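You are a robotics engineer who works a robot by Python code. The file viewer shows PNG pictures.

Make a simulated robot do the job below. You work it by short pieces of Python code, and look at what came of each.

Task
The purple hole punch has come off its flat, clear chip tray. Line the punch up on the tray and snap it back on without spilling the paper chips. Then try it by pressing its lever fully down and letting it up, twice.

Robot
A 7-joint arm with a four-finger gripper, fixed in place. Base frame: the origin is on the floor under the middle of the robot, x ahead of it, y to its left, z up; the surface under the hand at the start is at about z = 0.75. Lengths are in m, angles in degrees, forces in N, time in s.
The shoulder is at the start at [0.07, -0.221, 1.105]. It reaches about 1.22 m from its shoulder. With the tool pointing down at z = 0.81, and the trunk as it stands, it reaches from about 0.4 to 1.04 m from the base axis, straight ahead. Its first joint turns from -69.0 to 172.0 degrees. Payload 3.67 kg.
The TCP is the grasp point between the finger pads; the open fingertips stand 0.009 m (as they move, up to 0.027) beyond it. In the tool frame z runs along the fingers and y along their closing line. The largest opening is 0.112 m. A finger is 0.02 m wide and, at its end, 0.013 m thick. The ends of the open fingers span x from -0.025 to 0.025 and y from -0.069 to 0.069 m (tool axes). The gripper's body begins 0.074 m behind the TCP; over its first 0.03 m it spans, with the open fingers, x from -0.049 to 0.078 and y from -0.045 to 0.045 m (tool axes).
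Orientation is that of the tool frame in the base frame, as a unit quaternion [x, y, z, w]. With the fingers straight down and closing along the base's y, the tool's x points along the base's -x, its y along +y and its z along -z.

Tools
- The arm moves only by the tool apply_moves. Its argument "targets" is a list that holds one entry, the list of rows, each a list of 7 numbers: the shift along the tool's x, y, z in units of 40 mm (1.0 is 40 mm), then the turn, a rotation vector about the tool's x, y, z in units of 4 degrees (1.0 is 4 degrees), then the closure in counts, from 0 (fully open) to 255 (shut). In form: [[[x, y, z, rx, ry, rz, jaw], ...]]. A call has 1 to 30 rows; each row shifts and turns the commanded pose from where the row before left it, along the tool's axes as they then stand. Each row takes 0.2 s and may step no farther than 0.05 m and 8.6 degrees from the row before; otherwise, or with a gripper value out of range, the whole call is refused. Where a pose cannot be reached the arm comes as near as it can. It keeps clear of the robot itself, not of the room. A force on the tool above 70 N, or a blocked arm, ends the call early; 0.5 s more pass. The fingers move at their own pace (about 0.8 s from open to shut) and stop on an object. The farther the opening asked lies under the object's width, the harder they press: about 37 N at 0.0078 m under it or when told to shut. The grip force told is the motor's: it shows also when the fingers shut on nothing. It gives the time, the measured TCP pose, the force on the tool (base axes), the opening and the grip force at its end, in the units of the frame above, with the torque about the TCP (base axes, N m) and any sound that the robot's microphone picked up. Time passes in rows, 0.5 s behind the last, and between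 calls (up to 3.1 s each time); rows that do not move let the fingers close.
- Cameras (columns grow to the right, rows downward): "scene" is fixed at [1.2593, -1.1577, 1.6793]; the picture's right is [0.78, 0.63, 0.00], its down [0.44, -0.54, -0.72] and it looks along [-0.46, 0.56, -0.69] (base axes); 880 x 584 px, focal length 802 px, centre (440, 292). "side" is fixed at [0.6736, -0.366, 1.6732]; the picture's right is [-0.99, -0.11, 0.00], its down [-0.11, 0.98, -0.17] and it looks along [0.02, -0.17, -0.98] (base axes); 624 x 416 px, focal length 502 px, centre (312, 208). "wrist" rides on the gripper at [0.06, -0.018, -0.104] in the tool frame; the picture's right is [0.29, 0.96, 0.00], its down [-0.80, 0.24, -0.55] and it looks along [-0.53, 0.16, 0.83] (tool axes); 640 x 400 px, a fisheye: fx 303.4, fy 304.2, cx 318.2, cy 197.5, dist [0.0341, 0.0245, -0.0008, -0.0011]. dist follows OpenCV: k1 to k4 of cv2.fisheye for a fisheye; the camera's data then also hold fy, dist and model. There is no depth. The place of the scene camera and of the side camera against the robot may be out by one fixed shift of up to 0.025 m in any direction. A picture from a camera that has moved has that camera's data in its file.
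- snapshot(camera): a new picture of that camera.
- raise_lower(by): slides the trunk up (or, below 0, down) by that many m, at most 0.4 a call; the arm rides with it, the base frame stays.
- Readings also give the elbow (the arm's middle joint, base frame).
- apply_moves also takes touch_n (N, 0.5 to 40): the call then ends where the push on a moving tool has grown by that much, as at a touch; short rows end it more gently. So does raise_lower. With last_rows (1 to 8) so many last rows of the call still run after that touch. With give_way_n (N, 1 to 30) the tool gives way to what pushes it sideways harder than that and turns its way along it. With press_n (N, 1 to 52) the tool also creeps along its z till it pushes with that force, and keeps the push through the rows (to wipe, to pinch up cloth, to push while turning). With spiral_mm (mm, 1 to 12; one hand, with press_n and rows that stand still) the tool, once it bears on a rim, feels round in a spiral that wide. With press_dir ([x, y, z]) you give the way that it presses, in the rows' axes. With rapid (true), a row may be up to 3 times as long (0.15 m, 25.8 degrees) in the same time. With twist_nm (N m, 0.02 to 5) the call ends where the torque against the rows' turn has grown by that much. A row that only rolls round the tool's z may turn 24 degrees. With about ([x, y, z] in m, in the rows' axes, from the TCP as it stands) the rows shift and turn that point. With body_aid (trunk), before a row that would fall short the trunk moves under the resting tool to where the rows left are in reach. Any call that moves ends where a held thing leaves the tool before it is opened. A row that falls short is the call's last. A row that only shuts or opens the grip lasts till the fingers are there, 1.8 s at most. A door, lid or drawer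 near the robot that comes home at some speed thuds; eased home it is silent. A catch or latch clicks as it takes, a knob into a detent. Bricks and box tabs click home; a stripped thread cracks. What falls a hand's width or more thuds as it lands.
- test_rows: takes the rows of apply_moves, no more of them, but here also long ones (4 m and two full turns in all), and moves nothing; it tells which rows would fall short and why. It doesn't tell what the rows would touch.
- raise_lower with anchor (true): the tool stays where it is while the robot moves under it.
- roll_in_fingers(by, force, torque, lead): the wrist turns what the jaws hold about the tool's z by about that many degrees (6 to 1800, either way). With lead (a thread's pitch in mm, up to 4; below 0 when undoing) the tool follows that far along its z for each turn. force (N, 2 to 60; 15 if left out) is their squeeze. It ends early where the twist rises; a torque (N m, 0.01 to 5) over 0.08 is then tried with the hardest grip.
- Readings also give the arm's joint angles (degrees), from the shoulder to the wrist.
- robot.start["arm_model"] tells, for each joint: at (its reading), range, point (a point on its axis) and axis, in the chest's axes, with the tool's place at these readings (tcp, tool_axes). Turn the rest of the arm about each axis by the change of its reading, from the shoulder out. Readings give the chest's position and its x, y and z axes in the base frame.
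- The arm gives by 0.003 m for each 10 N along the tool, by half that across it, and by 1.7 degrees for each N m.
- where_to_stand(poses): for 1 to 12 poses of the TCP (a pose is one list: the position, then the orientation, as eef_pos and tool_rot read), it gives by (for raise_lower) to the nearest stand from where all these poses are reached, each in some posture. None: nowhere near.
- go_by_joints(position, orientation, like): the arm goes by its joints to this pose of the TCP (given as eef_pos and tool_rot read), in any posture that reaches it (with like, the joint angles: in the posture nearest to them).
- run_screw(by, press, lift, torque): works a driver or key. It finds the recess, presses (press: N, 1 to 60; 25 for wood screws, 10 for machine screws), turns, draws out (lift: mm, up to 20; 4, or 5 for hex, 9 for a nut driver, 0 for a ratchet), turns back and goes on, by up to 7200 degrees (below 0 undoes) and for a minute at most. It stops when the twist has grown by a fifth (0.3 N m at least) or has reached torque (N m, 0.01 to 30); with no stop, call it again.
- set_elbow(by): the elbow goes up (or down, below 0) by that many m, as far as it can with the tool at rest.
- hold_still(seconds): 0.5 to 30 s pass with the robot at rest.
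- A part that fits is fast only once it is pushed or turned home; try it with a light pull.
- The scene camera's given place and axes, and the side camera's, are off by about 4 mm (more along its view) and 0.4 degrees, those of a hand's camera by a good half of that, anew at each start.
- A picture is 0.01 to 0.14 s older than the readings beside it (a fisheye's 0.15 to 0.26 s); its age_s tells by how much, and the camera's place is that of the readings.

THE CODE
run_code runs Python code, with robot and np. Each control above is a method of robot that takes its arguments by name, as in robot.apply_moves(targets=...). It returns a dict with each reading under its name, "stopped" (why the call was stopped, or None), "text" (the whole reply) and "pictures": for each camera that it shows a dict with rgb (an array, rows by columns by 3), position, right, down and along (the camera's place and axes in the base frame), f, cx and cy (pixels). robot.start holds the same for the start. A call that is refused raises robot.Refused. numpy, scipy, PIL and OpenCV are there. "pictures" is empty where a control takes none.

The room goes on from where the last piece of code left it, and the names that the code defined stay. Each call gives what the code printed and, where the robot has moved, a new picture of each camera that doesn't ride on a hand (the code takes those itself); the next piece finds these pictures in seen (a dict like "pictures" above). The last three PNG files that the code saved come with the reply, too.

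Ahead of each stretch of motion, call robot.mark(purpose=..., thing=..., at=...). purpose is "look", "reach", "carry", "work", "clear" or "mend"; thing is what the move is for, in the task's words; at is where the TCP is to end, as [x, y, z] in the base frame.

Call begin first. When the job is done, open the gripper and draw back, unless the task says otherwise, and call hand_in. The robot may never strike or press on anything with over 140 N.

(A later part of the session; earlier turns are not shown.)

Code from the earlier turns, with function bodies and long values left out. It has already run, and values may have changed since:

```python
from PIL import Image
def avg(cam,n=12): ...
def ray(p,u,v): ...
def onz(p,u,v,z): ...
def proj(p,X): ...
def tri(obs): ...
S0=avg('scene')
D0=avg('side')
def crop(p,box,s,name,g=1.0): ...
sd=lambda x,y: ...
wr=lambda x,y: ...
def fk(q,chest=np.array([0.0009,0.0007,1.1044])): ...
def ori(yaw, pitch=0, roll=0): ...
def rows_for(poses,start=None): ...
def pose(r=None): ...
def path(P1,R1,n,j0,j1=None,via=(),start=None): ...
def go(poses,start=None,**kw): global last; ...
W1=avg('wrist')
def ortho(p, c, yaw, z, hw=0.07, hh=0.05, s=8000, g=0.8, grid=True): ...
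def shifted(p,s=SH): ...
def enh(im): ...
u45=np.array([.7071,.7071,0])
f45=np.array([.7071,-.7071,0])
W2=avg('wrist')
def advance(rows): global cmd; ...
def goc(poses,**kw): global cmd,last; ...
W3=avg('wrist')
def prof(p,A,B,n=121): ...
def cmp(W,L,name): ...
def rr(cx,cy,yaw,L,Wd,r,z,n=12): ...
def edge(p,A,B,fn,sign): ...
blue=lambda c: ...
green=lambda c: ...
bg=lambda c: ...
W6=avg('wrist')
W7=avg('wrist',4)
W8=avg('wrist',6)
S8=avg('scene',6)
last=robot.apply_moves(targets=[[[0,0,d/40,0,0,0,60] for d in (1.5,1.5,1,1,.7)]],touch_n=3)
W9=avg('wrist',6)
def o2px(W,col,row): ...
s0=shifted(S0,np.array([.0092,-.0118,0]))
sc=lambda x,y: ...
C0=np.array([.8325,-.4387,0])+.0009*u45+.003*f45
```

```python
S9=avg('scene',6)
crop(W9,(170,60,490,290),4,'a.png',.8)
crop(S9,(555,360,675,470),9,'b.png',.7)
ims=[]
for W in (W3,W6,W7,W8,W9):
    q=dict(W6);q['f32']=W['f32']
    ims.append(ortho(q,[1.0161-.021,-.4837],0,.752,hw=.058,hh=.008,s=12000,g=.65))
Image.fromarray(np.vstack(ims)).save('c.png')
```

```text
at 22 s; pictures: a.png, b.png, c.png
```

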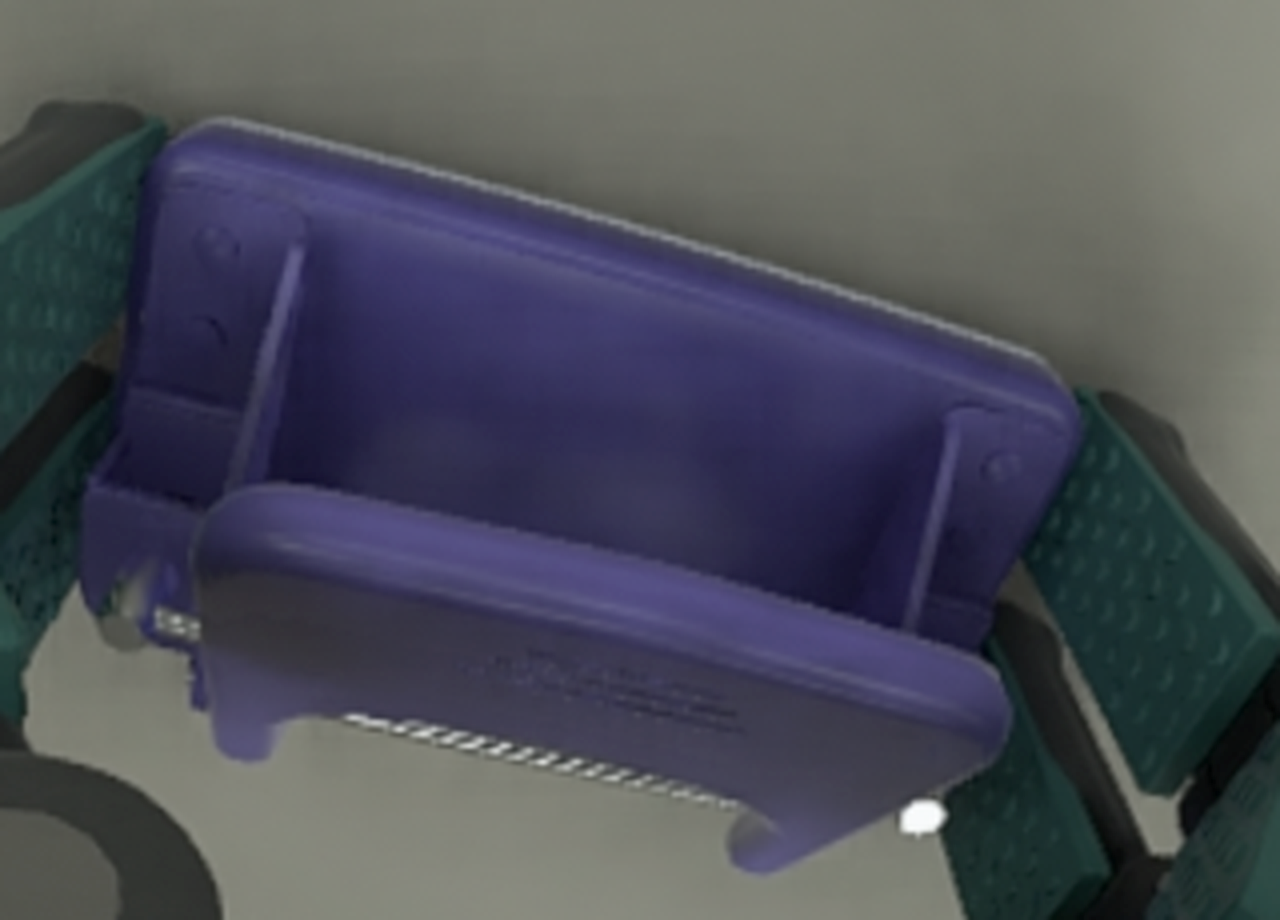

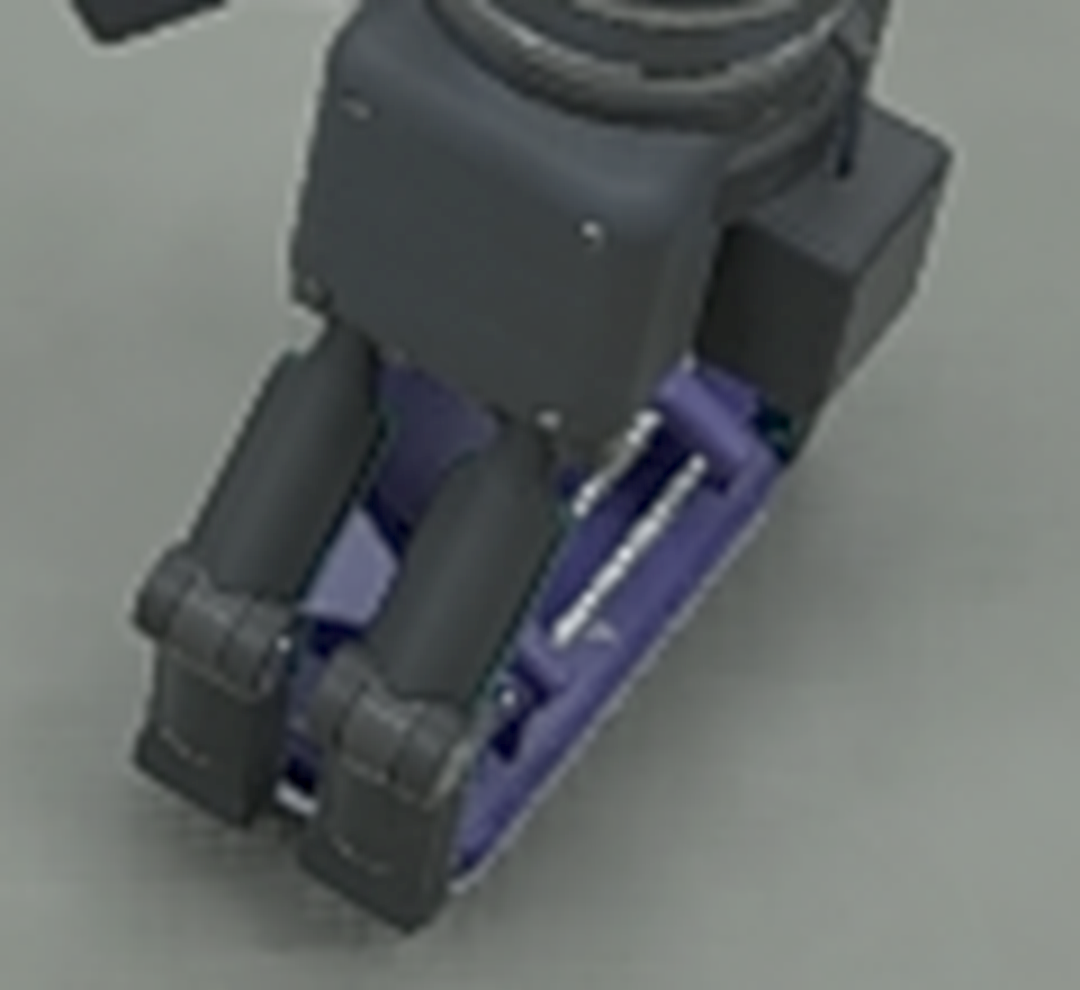

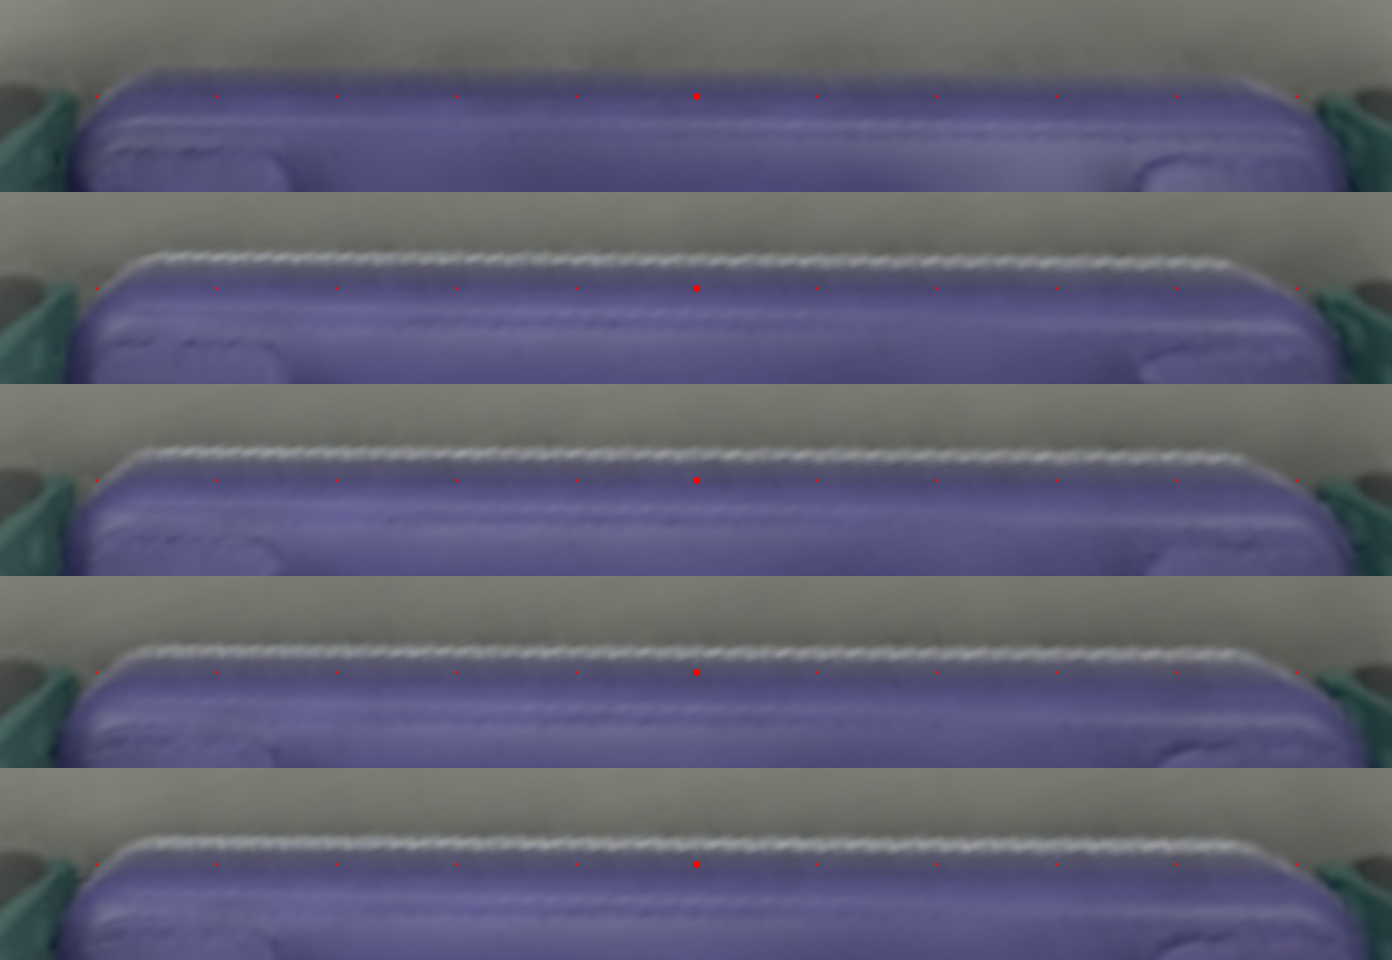

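```python
robot.mark(purpose='mend',thing='purple hole punch',at=[1.0175,-.4835,.769])
last=robot.apply_moves(targets=[[[0,0,0,0,0,0,10],[0,0,-1.5/40,0,0,0,10],[0,0,-1.5/40,0,0,0,10]]]);print(last['text'])
W10=avg('wrist',6);L10=last;S10=avg('scene',6)
crop(W10,(170,60,490,290),4,'a.png',.8)
crop(S10,(555,360,675,470),9,'b.png',.7)
print(W10['position']+[.06,.018,-.104])
def lips(Ws):
    ims=[]
    for W in Ws:
        q=dict(W6);q['f32']=W['f32']
        ims.append(ortho(q,[1.0161-.018,-.4837],0,.752,hw=.058,hh=.011,s=12000,g=.65))
    Image.fromarray(np.vstack(ims)).save('c.png')
lips([W6,W9,W10])
```

```text
t: 22.9
eef_pos: [1.018, -0.4843, 0.7693]
tool_rot: [0.0, 1.0, 0.001, 0.001]
contact_force: [-1.1, -0.4, -0.2]
torque: [0.0, -0.01, 0.02]
grip_width: 0.1077
finger_force: 0.0
joint angles: [95.2, 9.7, -27.1, 27.1, 27.9, -70.8, -22.1]
elbow: [0.5815, -0.3241, 1.1193]
joints allow a turn about the tool's z of: [200.0, -160.0]
trunk travel left (down, up): [-0.553, 0.287]
chest position: [-0.0001, 0.0003, 1.1046]
chest axes: [[1.0, 0.0, -0.0004], [0.0, 1.0, 0.0007], [0.0004, -0.0007, 1.0]]
[ 1.017  -0.4831  0.7701]
at 23 s; pictures: scene, side, a.png, b.png, c.png
```

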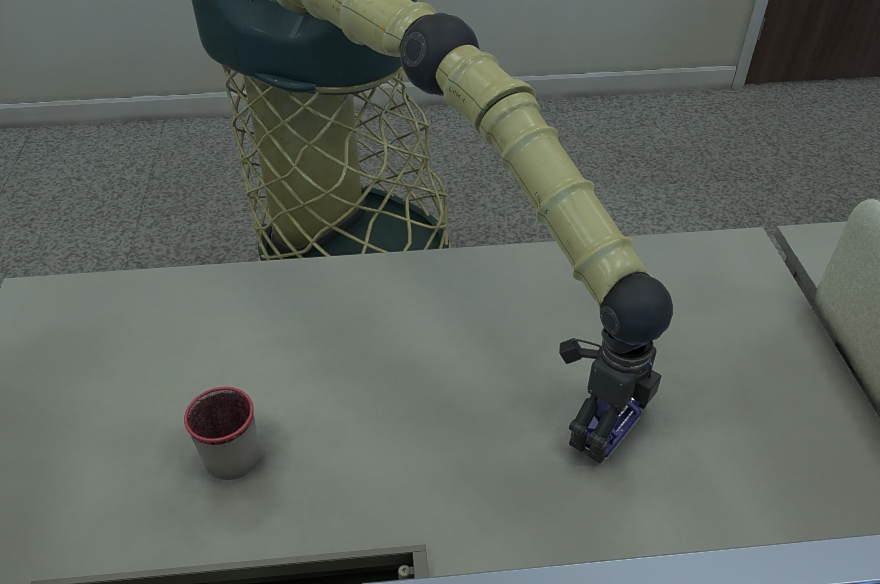

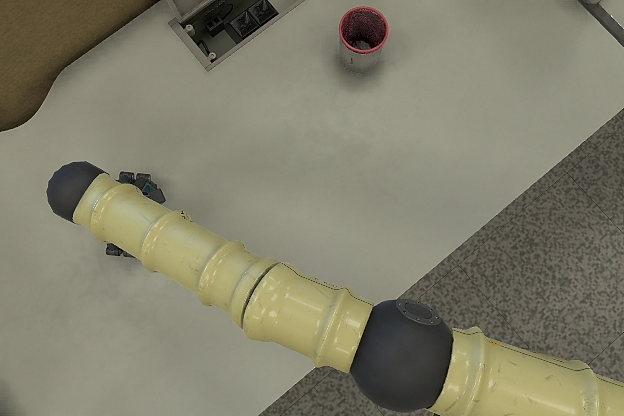

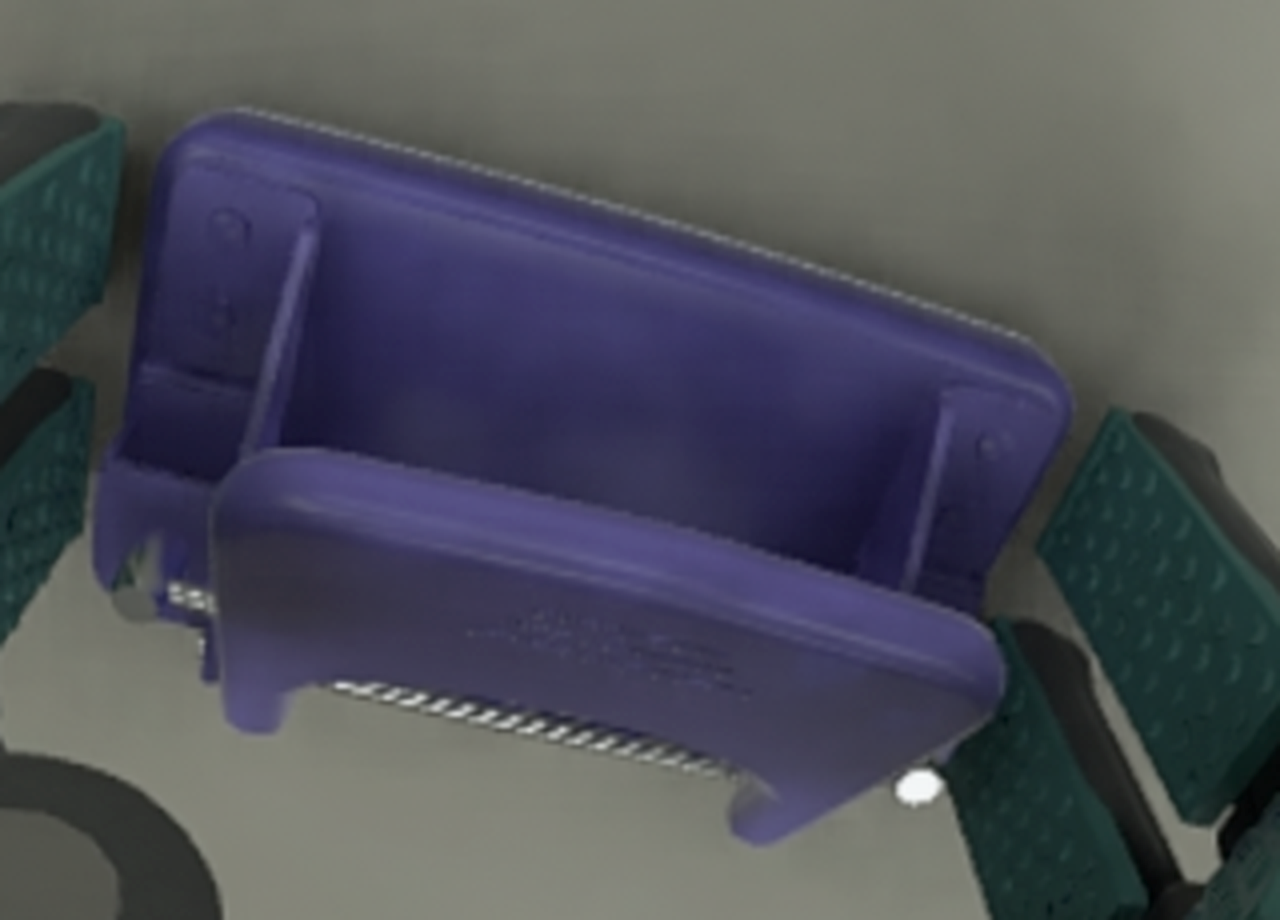

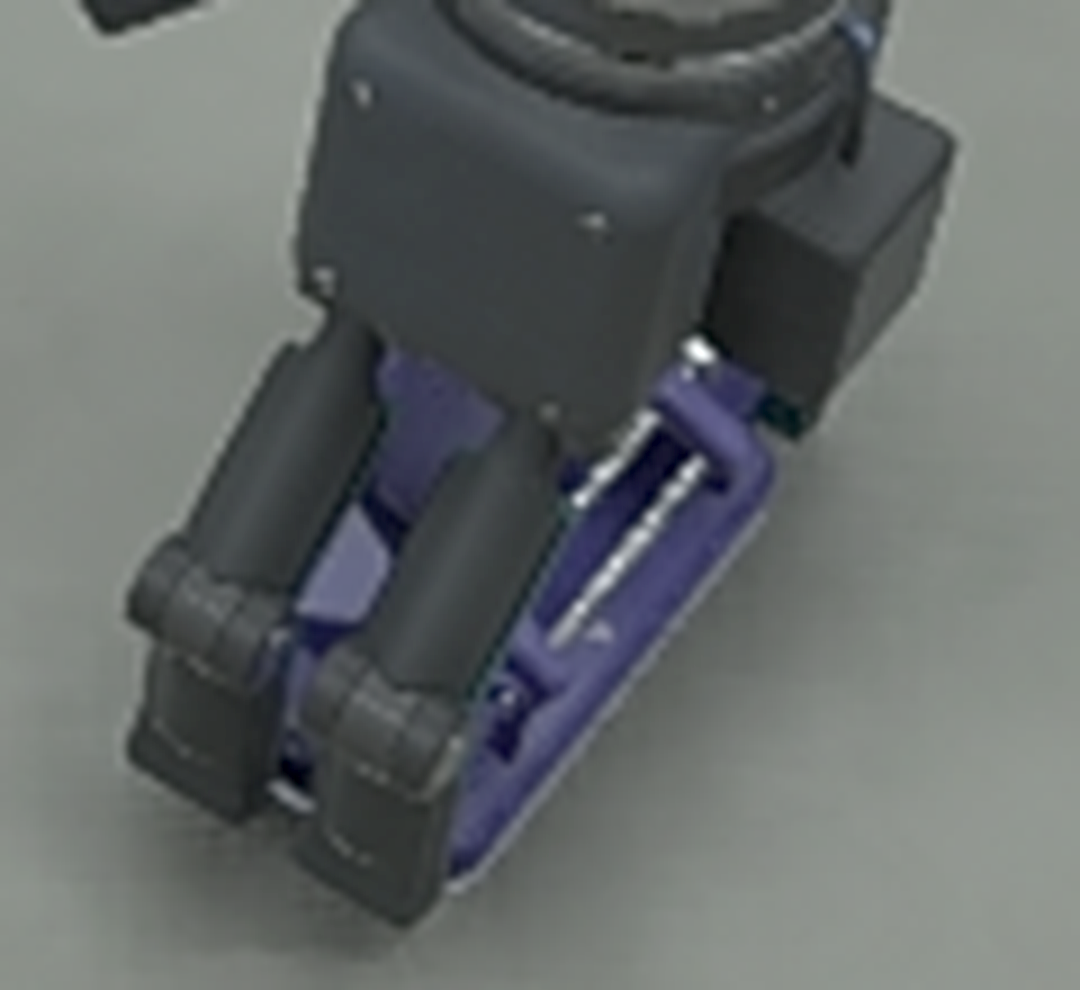

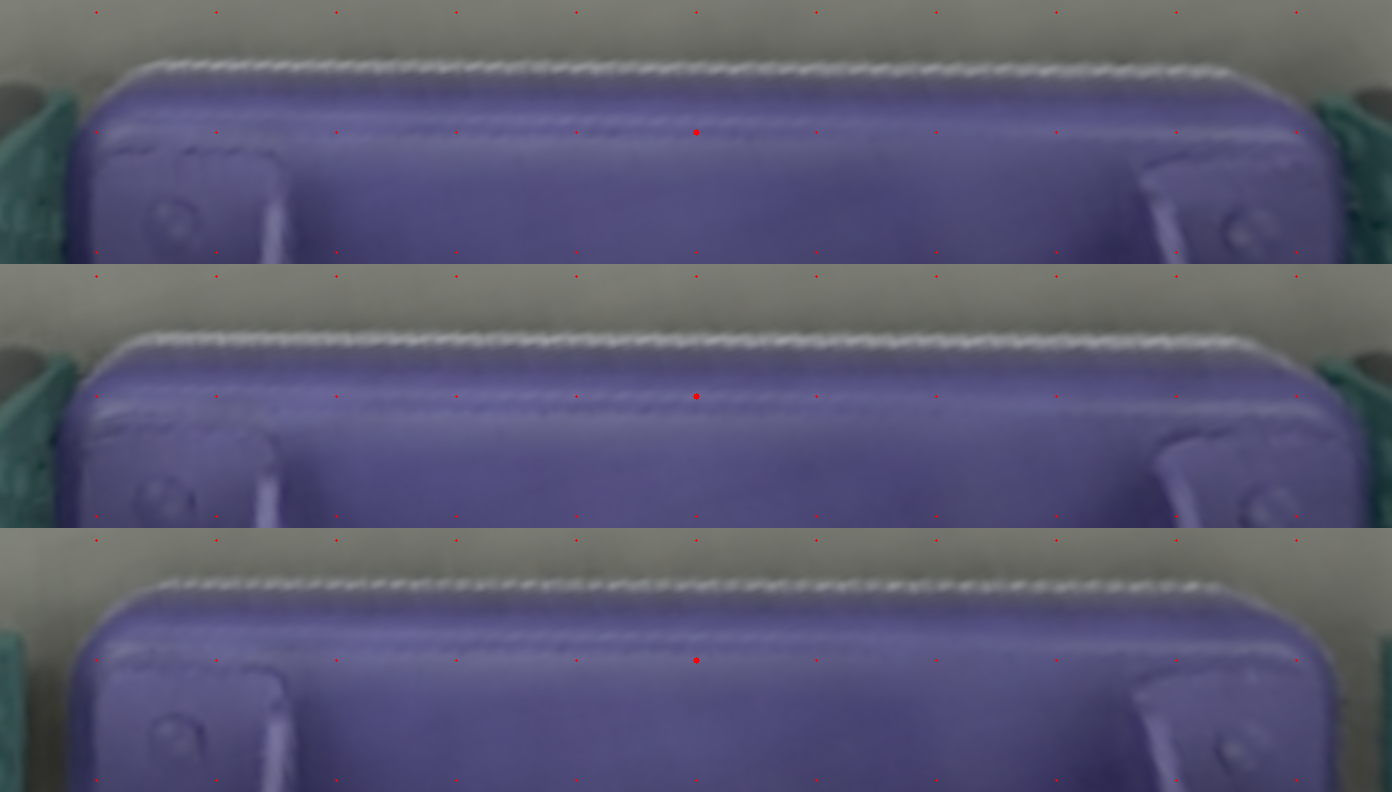

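```python
robot.mark(purpose='mend',thing='purple hole punch',at=[1.0175,-.4835,.768])
last=robot.apply_moves(targets=[[[0,0,0,0,0,0,60]]*2]);print(last['text'])
W11=avg('wrist',3)
if last['grip_width']>.098:
    last=robot.apply_moves(targets=[[[0,0,1/40,0,0,0,60]]*6],touch_n=7);print(last['text'])
W12=avg('wrist',6);L12=last
crop(W12,(170,60,490,290),4,'a.png',.8)
lips([W6,W10,W11,W12])
```

```text
t: 24.1
eef_pos: [1.0174, -0.4841, 0.7702]
tool_rot: [0.0, 1.0, 0.001, 0.0]
contact_force: [-1.5, 0.2, 1.6]
mean force: [0.2, -0.59, 0.85]
torque: [0.0, -0.02, 0.02]
grip_width: 0.1006
finger_force: 36.8
joint angles: [95.1, 9.7, -27.1, 27.0, 27.8, -70.9, -22.0]
elbow: [0.5811, -0.3276, 1.1198]
joints allow a turn about the tool's z of: [200.0, -160.0]
trunk travel left (down, up): [-0.553, 0.287]
chest position: [-0.0004, 0.0006, 1.1046]
chest axes: [[1.0, 0.0, -0.0001], [0.0, 1.0, 0.0004], [0.0001, -0.0004, 1.0]]
heard: snap
t: 25.6
eef_pos: [1.0174, -0.4844, 0.7702]
tool_rot: [0.0, 1.0, 0.001, 0.001]
contact_force: [0.3, 0.8, 1.1]
torque: [-0.01, -0.02, -0.04]
grip_width: 0.1006
finger_force: 36.9
joint angles: [95.2, 9.7, -27.0, 27.1, 27.7, -70.8, -22.1]
elbow: [0.5819, -0.3255, 1.1194]
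joints allow a turn about the tool's z of: [200.0, -160.0]
trunk travel left (down, up): [-0.553, 0.287]
chest position: [-0.0003, 0.0006, 1.1045]
chest axes: [[1.0, 0.0, -0.0002], [0.0, 1.0, 0.0005], [0.0002, -0.0005, 1.0]]
stopped in row 5: the force on the tool changed by as much as was asked; the commanded pose now lies on the row's line, as far along as the tool got
at 26 s; pictures: scene, side, a.png, c.png
```

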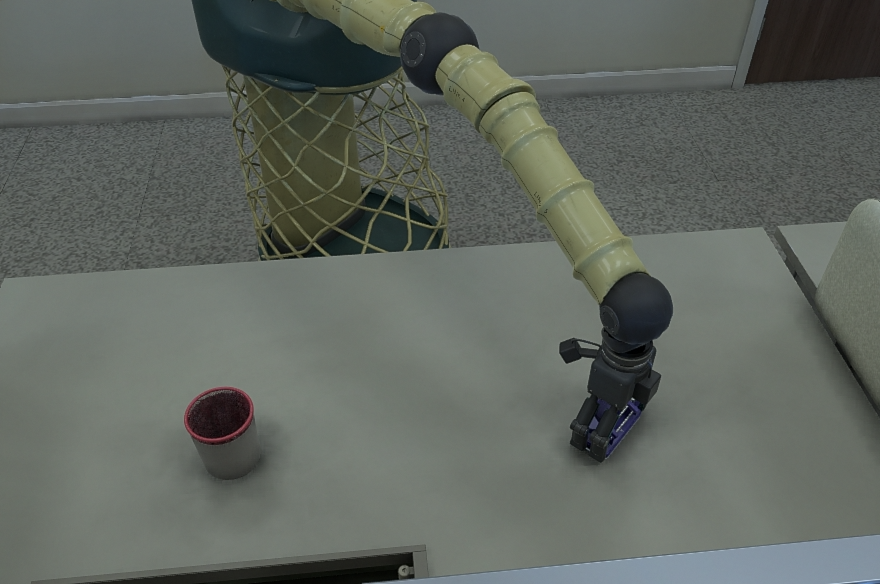

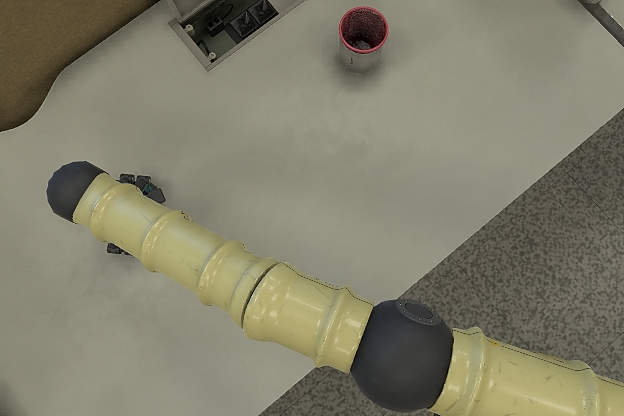

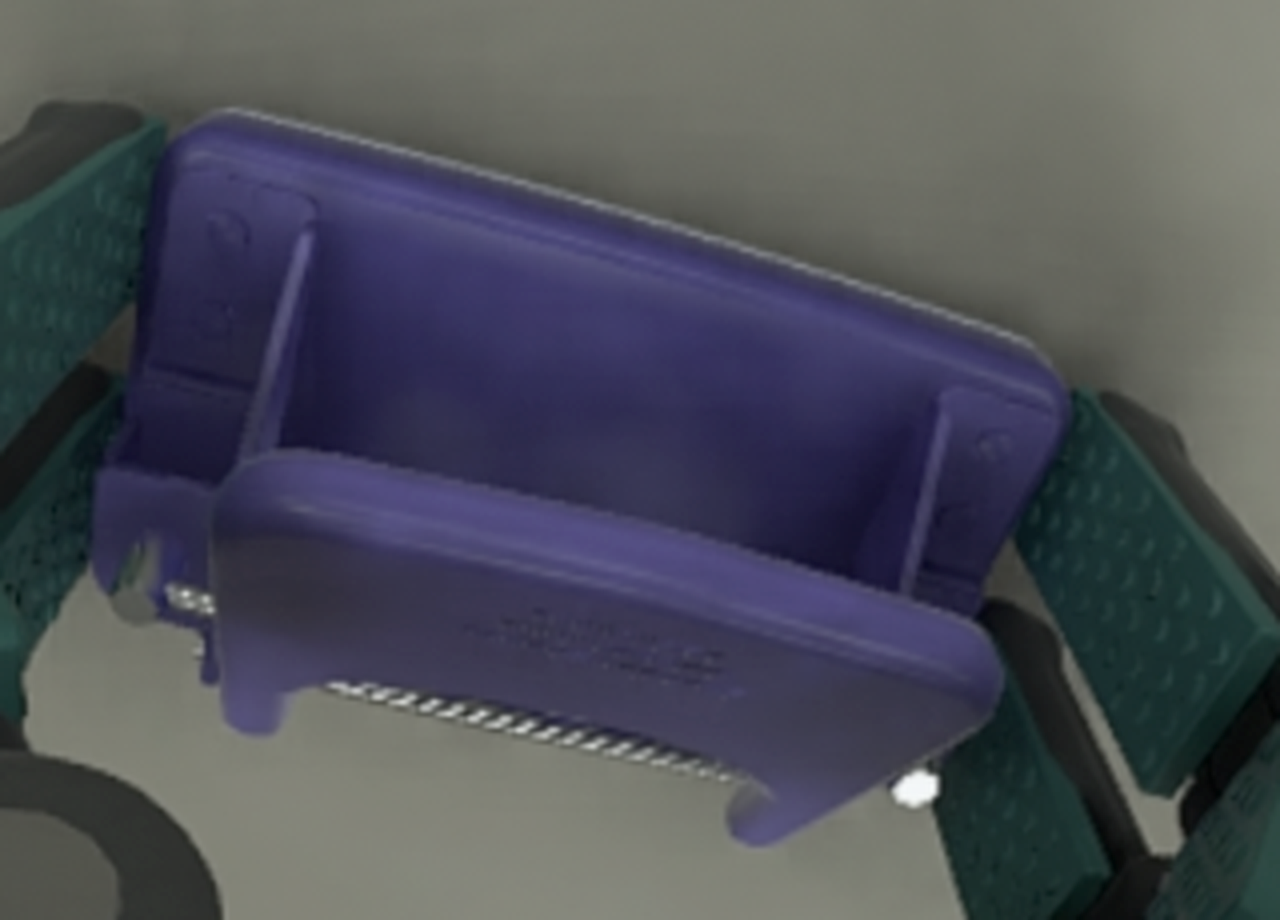

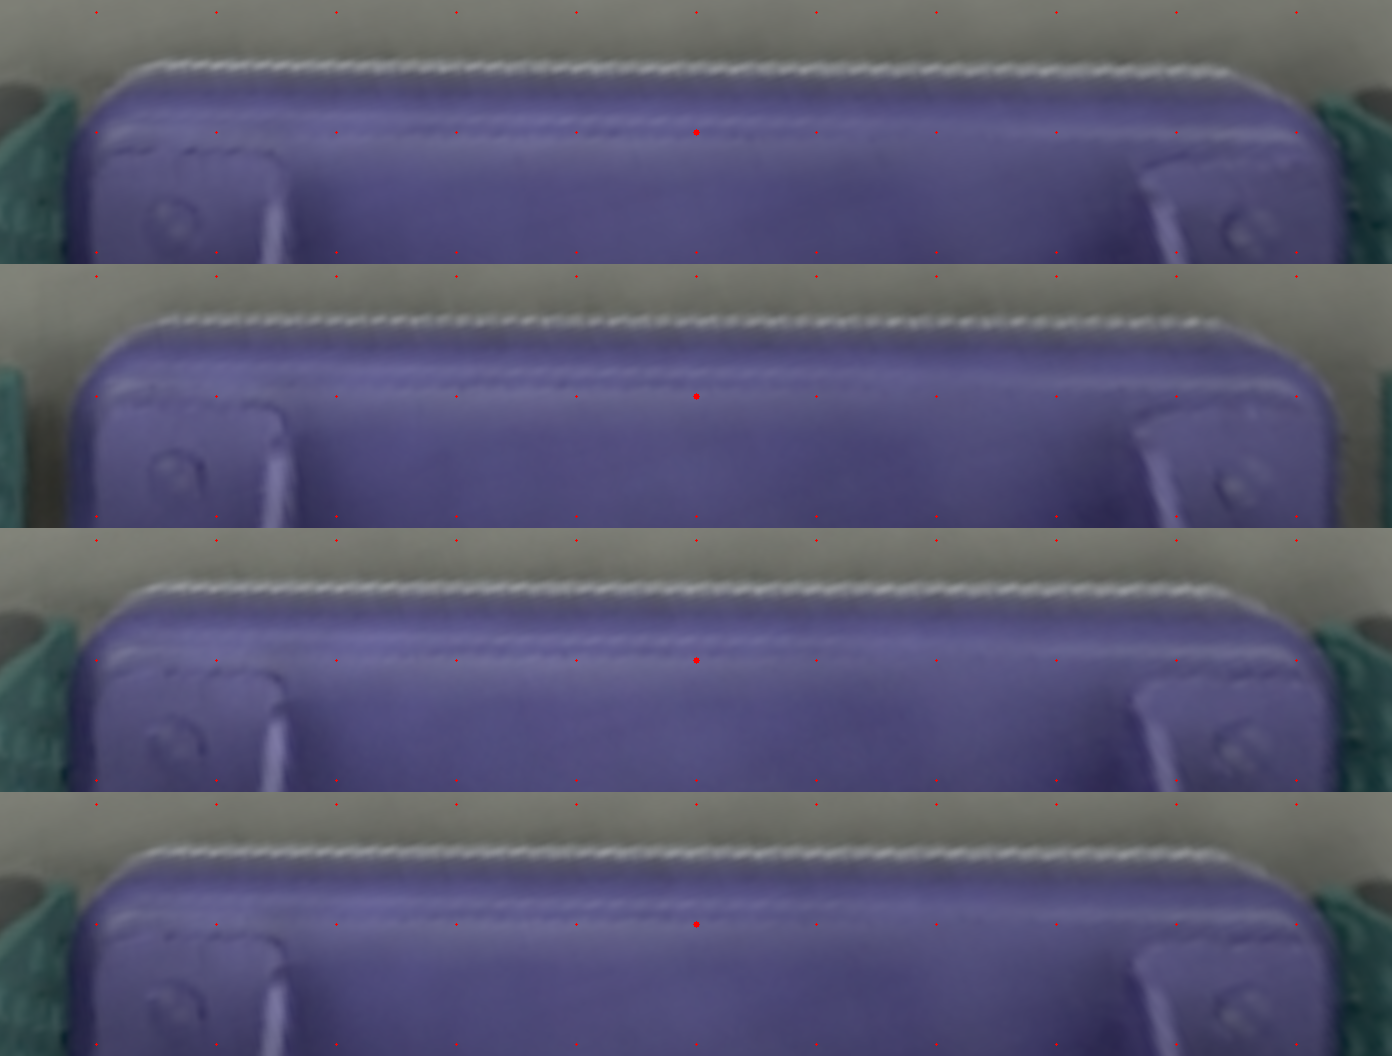

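```python
robot.mark(purpose='work',thing='purple hole punch',at=[1.0175,-.484,.775])
last=robot.apply_moves(targets=[[[0,0,-d/40,0,0,0,60] for d in (1.5,2,1.5)]]);print(last['text'])
W13=avg('wrist',6);L13=last;S13=avg('scene',6)
crop(S13,(555,360,675,470),9,'b.png',.7)
lips([W12,W13])
print(W12['position'],W13['position'])
```

```text
t: 27.1
eef_pos: [1.0166, -0.4841, 0.7734]
tool_rot: [0.0, 1.0, 0.002, 0.0]
contact_force: [-0.7, 1.1, -0.8]
torque: [-0.05, -0.03, -0.02]
grip_width: 0.1006
finger_force: 37.0
joint angles: [96.0, 9.5, -27.0, 28.4, 27.6, -70.5, -22.3]
elbow: [0.5809, -0.327, 1.1248]
joints allow a turn about the tool's z of: [200.0, -160.0]
trunk travel left (down, up): [-0.553, 0.287]
chest position: [-0.0002, 0.0005, 1.1046]
chest axes: [[1.0, 0.0, -0.0004], [0.0, 1.0, 0.0005], [0.0004, -0.0005, 1.0]]
[ 0.9559 -0.5011  0.8732] [ 0.9564 -0.5008  0.8796]
at 27 s; pictures: scene, side, b.png, c.png
```

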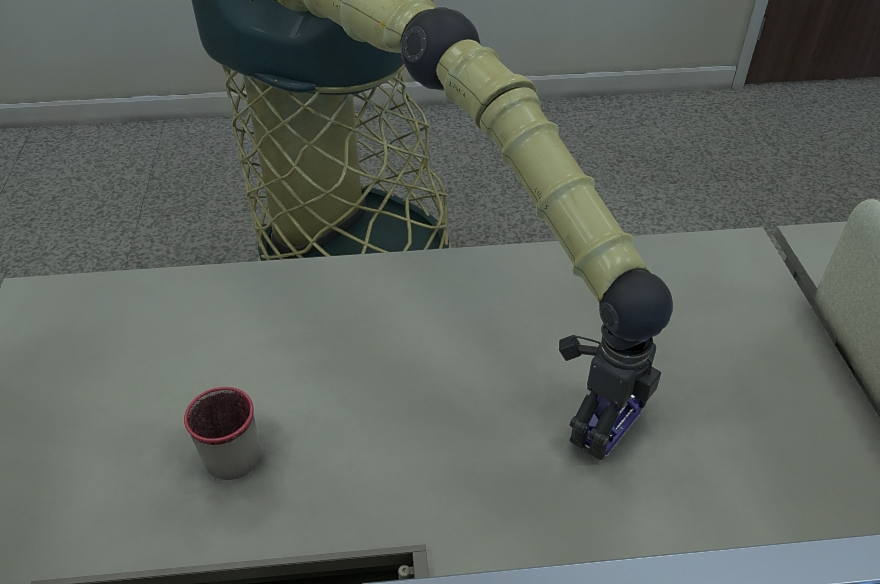

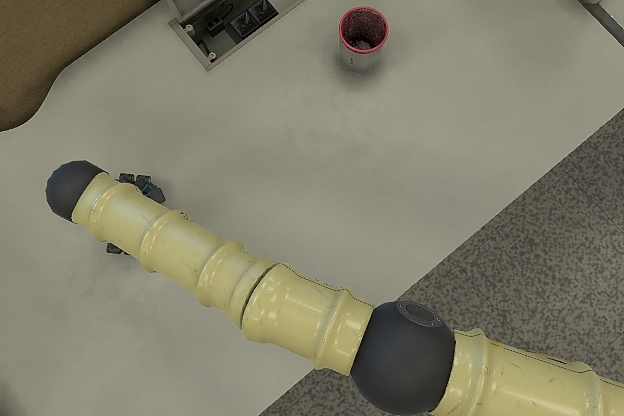

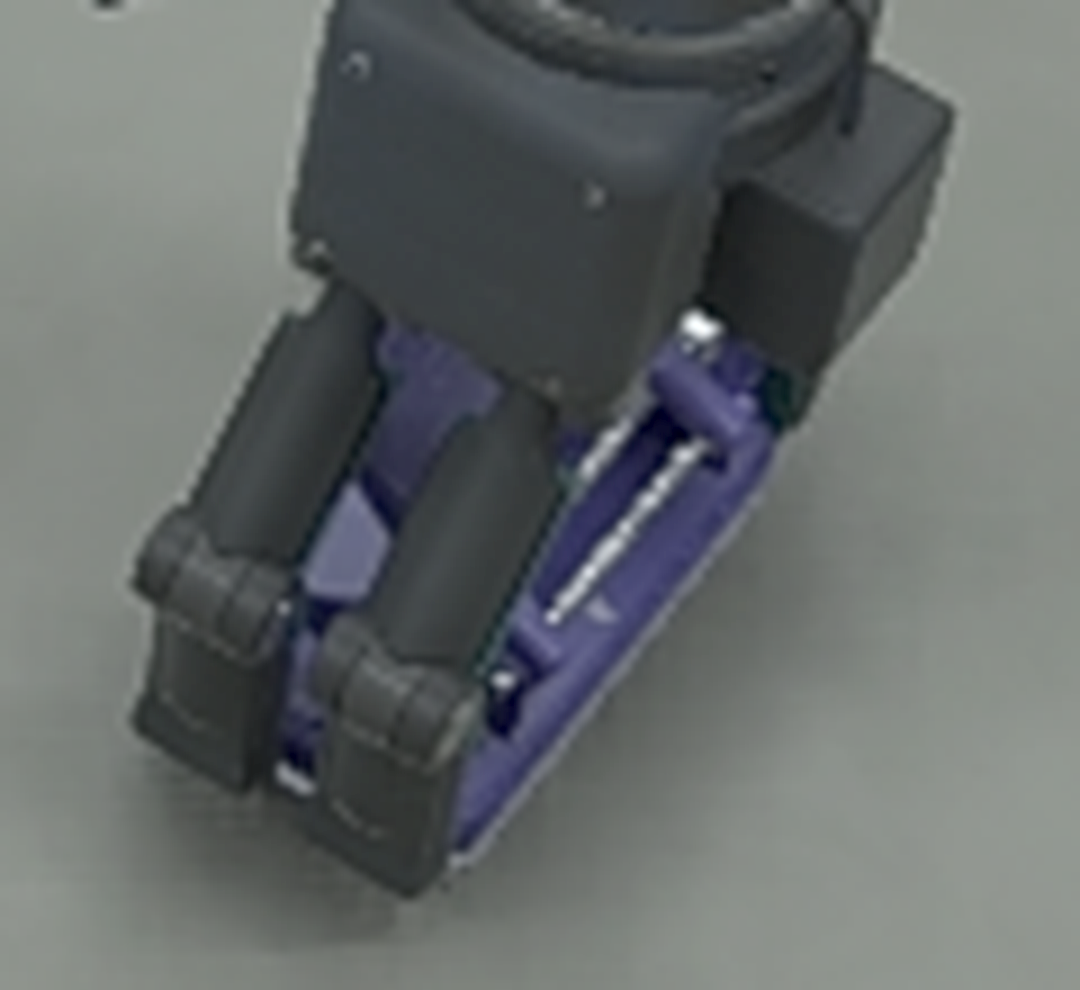

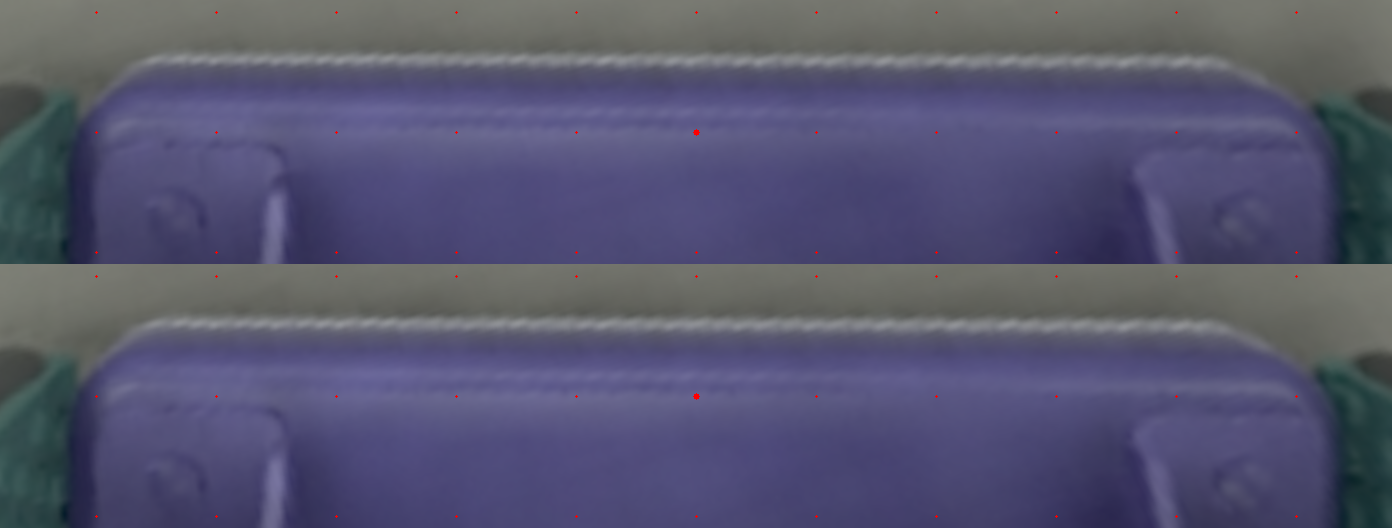

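```python
robot.mark(purpose='carry',thing='purple hole punch',at=[1.0175,-.484,.7695])
last=robot.apply_moves(targets=[[[0,0,d/40,0,0,0,60] for d in (1.5,2,1.2,.4)]+[[0,0,0,0,0,0,60],[0,0,0,0,0,0,4]]]);print(last['text'])
if 'heard' not in last['text']:
    cmd=[np.array([1.0174,-.4842,.7692]),ori(0)]
    RP=ori(0,22);Et=np.array([.025,0,.026]);Eoff=RP.apply(Et);print(Eoff)
    PC=np.array([1.0185,-.4838,0])
    HV=PC+[-.0125,0,.822]-Eoff
    robot.mark(purpose='reach',thing='lever of the hole punch',at=HV.tolist())
    p=cmd[0]
    ps=[(p+[0,0,.006],ori(0),4),(p+[0,0,.02],ori(0),4),(p+[0,0,.038],ori(0),4),(p+[0,0,.056],ori(0,2),4),(p+[0,0,.072],ori(0,6),30),
        (p+[.0005,0,.084],ori(0,11),90),(p+[.001,0,.090],ori(0,16),160),(HV+[0,0,.004],ori(0,20),225),(HV+[0,0,.002],RP,255),(HV,RP,255)]
    print(HV,robot.test_rows(targets=[rows_for(ps,cmd)])['text'])
    goc(ps)
W14=avg('wrist',6);L14=last;S14=avg('scene',6)
crop(W14,(170,60,490,290),4,'a.png',.8)
crop(S14,(555,360,675,470),9,'b.png',.7)
Image.fromarray(ortho(W14,PC,0,.751,g=.7)).save('c.png')
```

```text
t: 28.6
eef_pos: [1.0166, -0.4852, 0.7705]
tool_rot: [0.0, 1.0, 0.002, 0.0]
contact_force: [0.2, -0.6, -0.3]
mean force: [0.31, 0.44, -0.25]
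torque: [-0.02, -0.03, 0.03]
grip_width: 0.1105
finger_force: 0.0
joint angles: [95.5, 9.7, -26.8, 27.7, 27.6, -70.6, -22.2]
elbow: [0.581, -0.3238, 1.1242]
joints allow a turn about the tool's z of: [200.0, -160.0]
trunk travel left (down, up): [-0.553, 0.287]
chest position: [-0.0001, 0.0003, 1.1046]
chest axes: [[1.0, 0.0, -0.0005], [0.0, 1.0, 0.0007], [0.0005, -0.0007, 1.0]]
[-0.0134  0.     -0.0335]
[ 1.0194 -0.4838  0.8555] every row is in reach
t: 31.2
eef_pos: [1.0197, -0.4833, 0.8562]
tool_rot: [-0.001, 0.982, -0.001, 0.191]
contact_force: [0.4, 0.1, 0.4]
torque: [0.02, 0.02, -0.02]
grip_width: 0.0002
finger_force: 30.9
joint angles: [114.8, 7.7, -21.3, 59.3, 34.3, -38.8, -36.8]
elbow: [0.5498, -0.3049, 1.289]
joints allow a turn about the tool's z of: [220.0, -180.0]
trunk travel left (down, up): [-0.553, 0.287]
chest position: [-0.0002, 0.0004, 1.1044]
chest axes: [[1.0, 0.0, -0.0003], [0.0, 1.0, 0.0006], [0.0003, -0.0006, 1.0]]
at 31 s; pictures: scene, side, a.png, b.png, c.png
```

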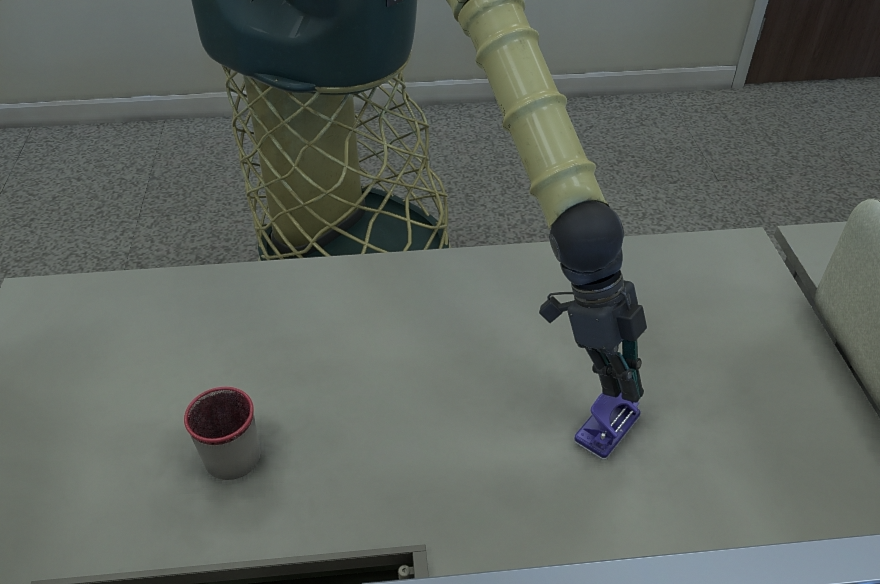

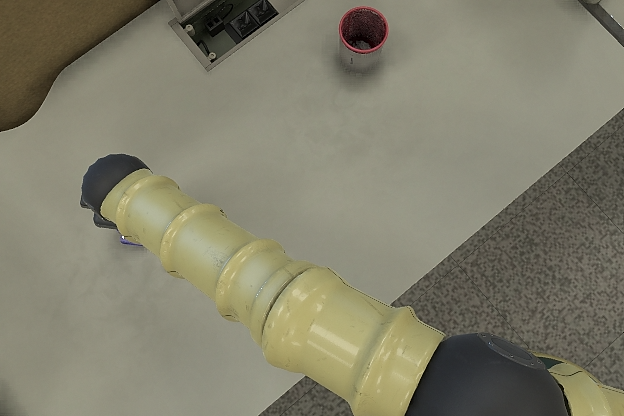

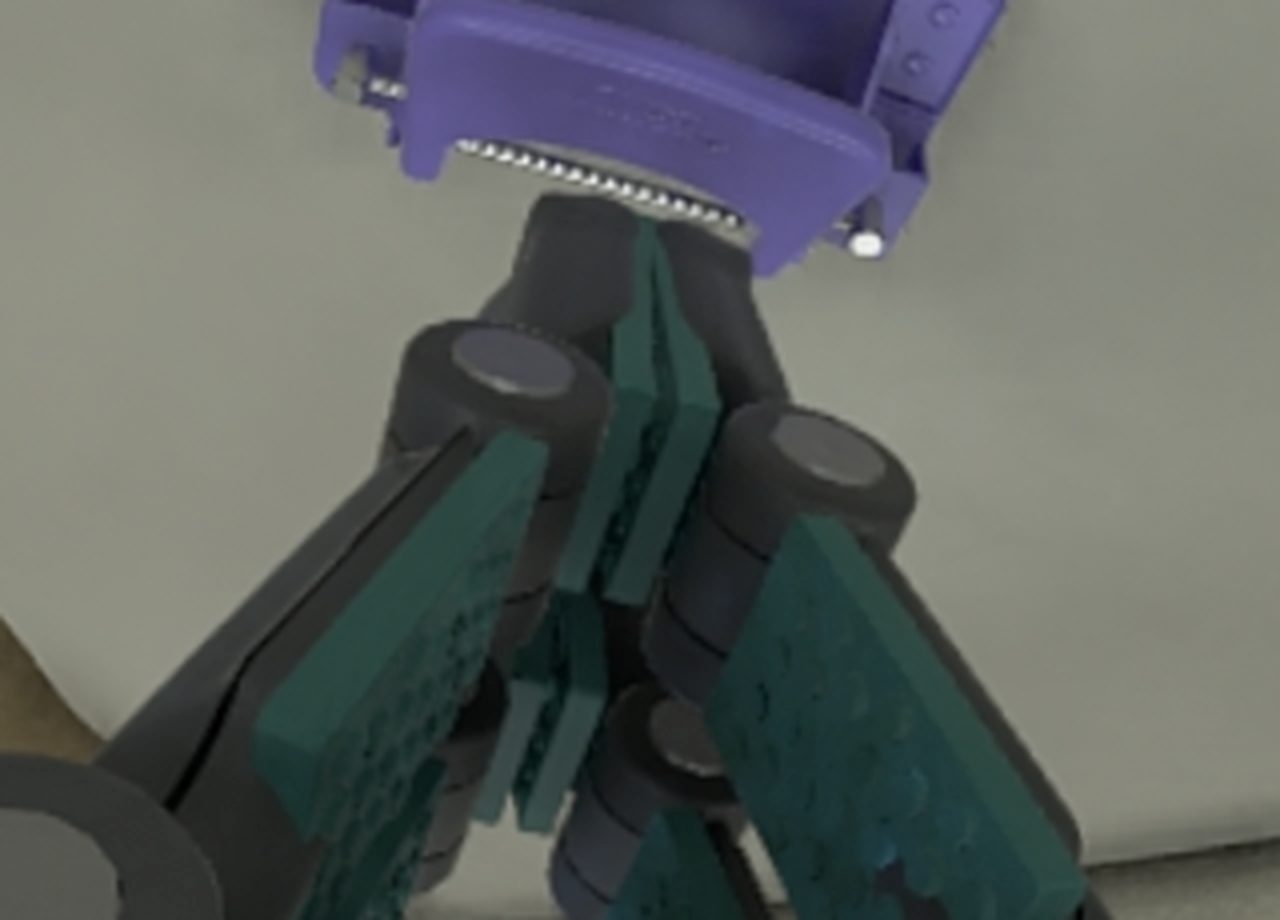

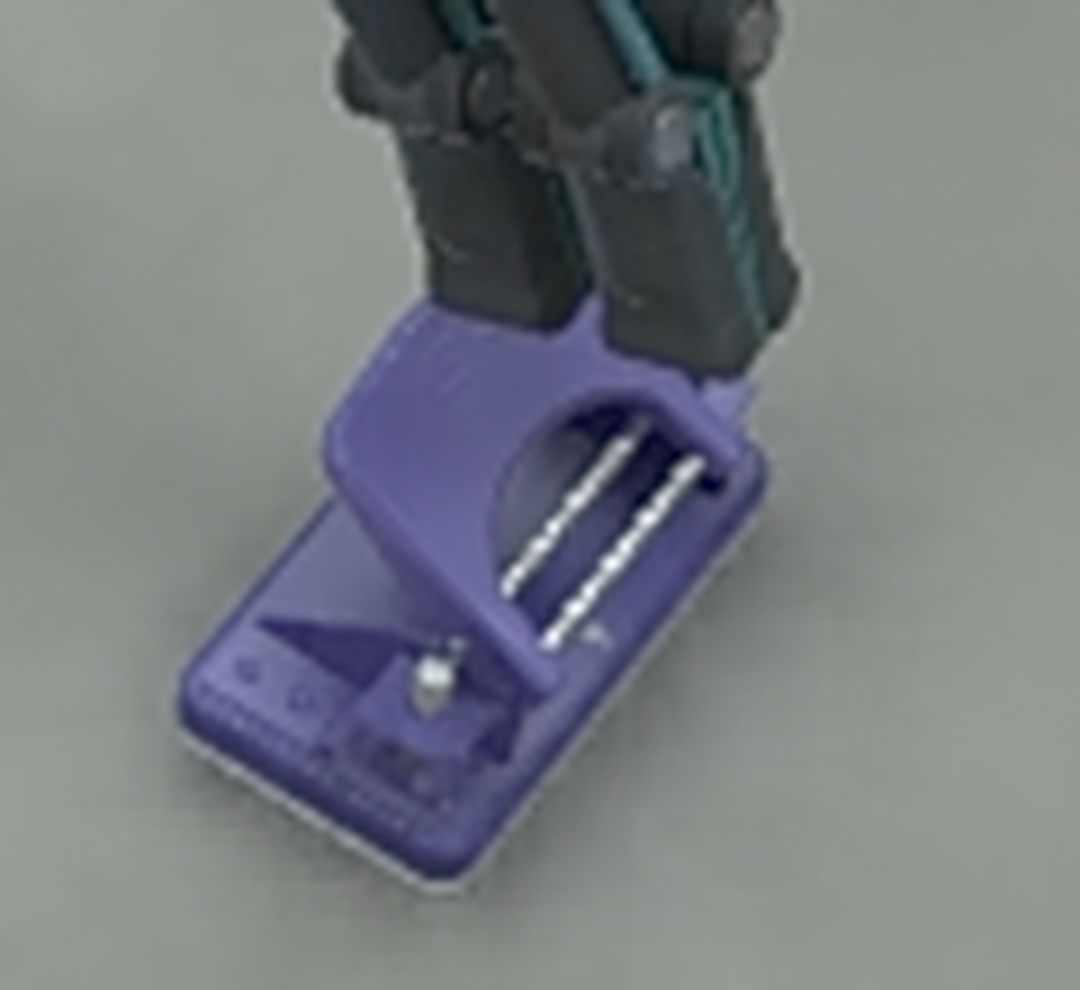

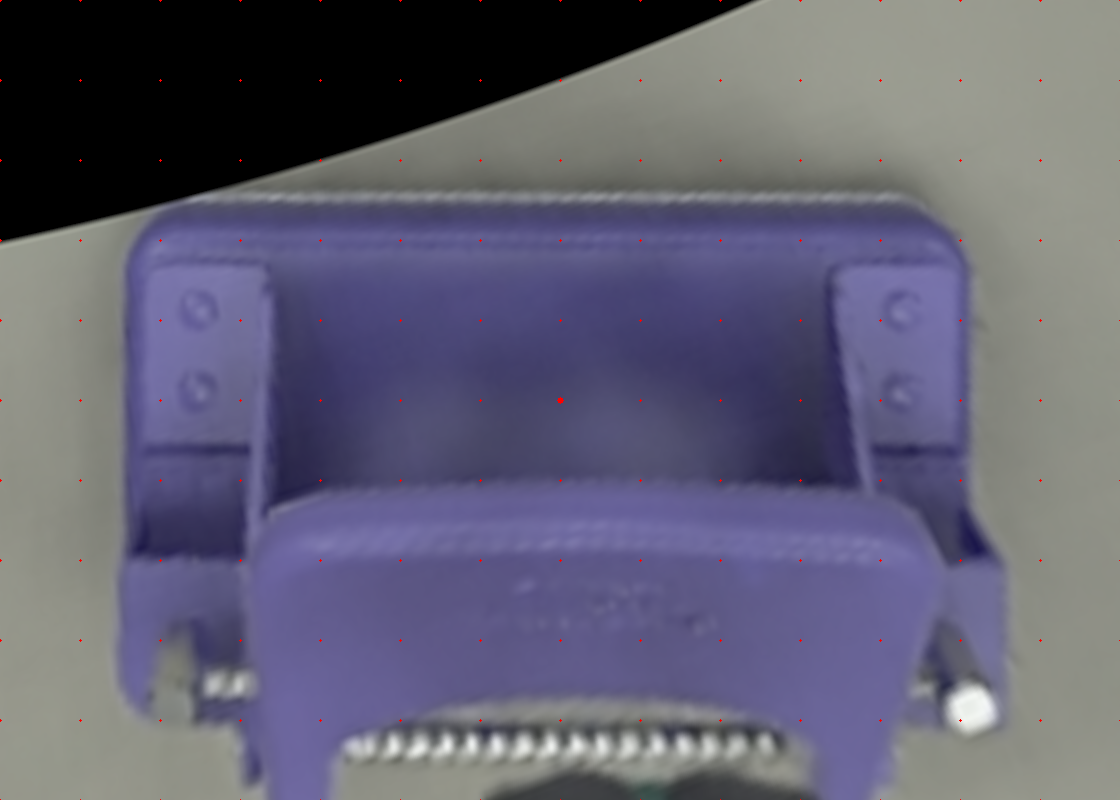

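```python
p,r=pose()
d=r.inv().apply(ray(W14,170+648/4-.5,60+217/4-.5));c=np.array([.0607,-.018,-.1037])
print(r.inv().apply(W14['position']-p))
t=(.0238-c[0])/d[0];print('tip tool',c+t*d)
X=W14['position']+t*r.apply(d);print('tip base',X)
print('text',onz(W14,170+650/4-.5,60+117/4-.5,.8055))
s=shifted(S14,np.array([.0092,-.0118,0]))
print(tri([(W14,170+650/4-.5,60+117/4-.5),(s,555+440/9-.5,360+365/9-.5)]))
print('pin',tri([(W14,170+348/4-.5,60+90/4-.5),(s,555+435/9-.5,360+672/9-.5)]))
print('outer tip corner in scene',(proj(s,X+[0,-.012,0])+.5-[555,360])*9)
```

```text
[ 0.061  -0.019  -0.1049]
tip tool [ 0.0238 -0.0012  0.0213]
tip base [ 1.005  -0.4856  0.8285]
text [ 1.008  -0.4863  0.8055]
(array([ 1.0058, -0.4876,  0.8072]), [np.float64(0.0013020358830835754), np.float64(0.0013020358830836123)])
pin (array([ 1.0291, -0.5258,  0.7884]), [np.float64(0.00026506356968151735), np.float64(0.00026506356968145105)])
outer tip corner in scene [[427.6746 309.9227]]
at 31 s; pictures: none, as the robot has not moved
```

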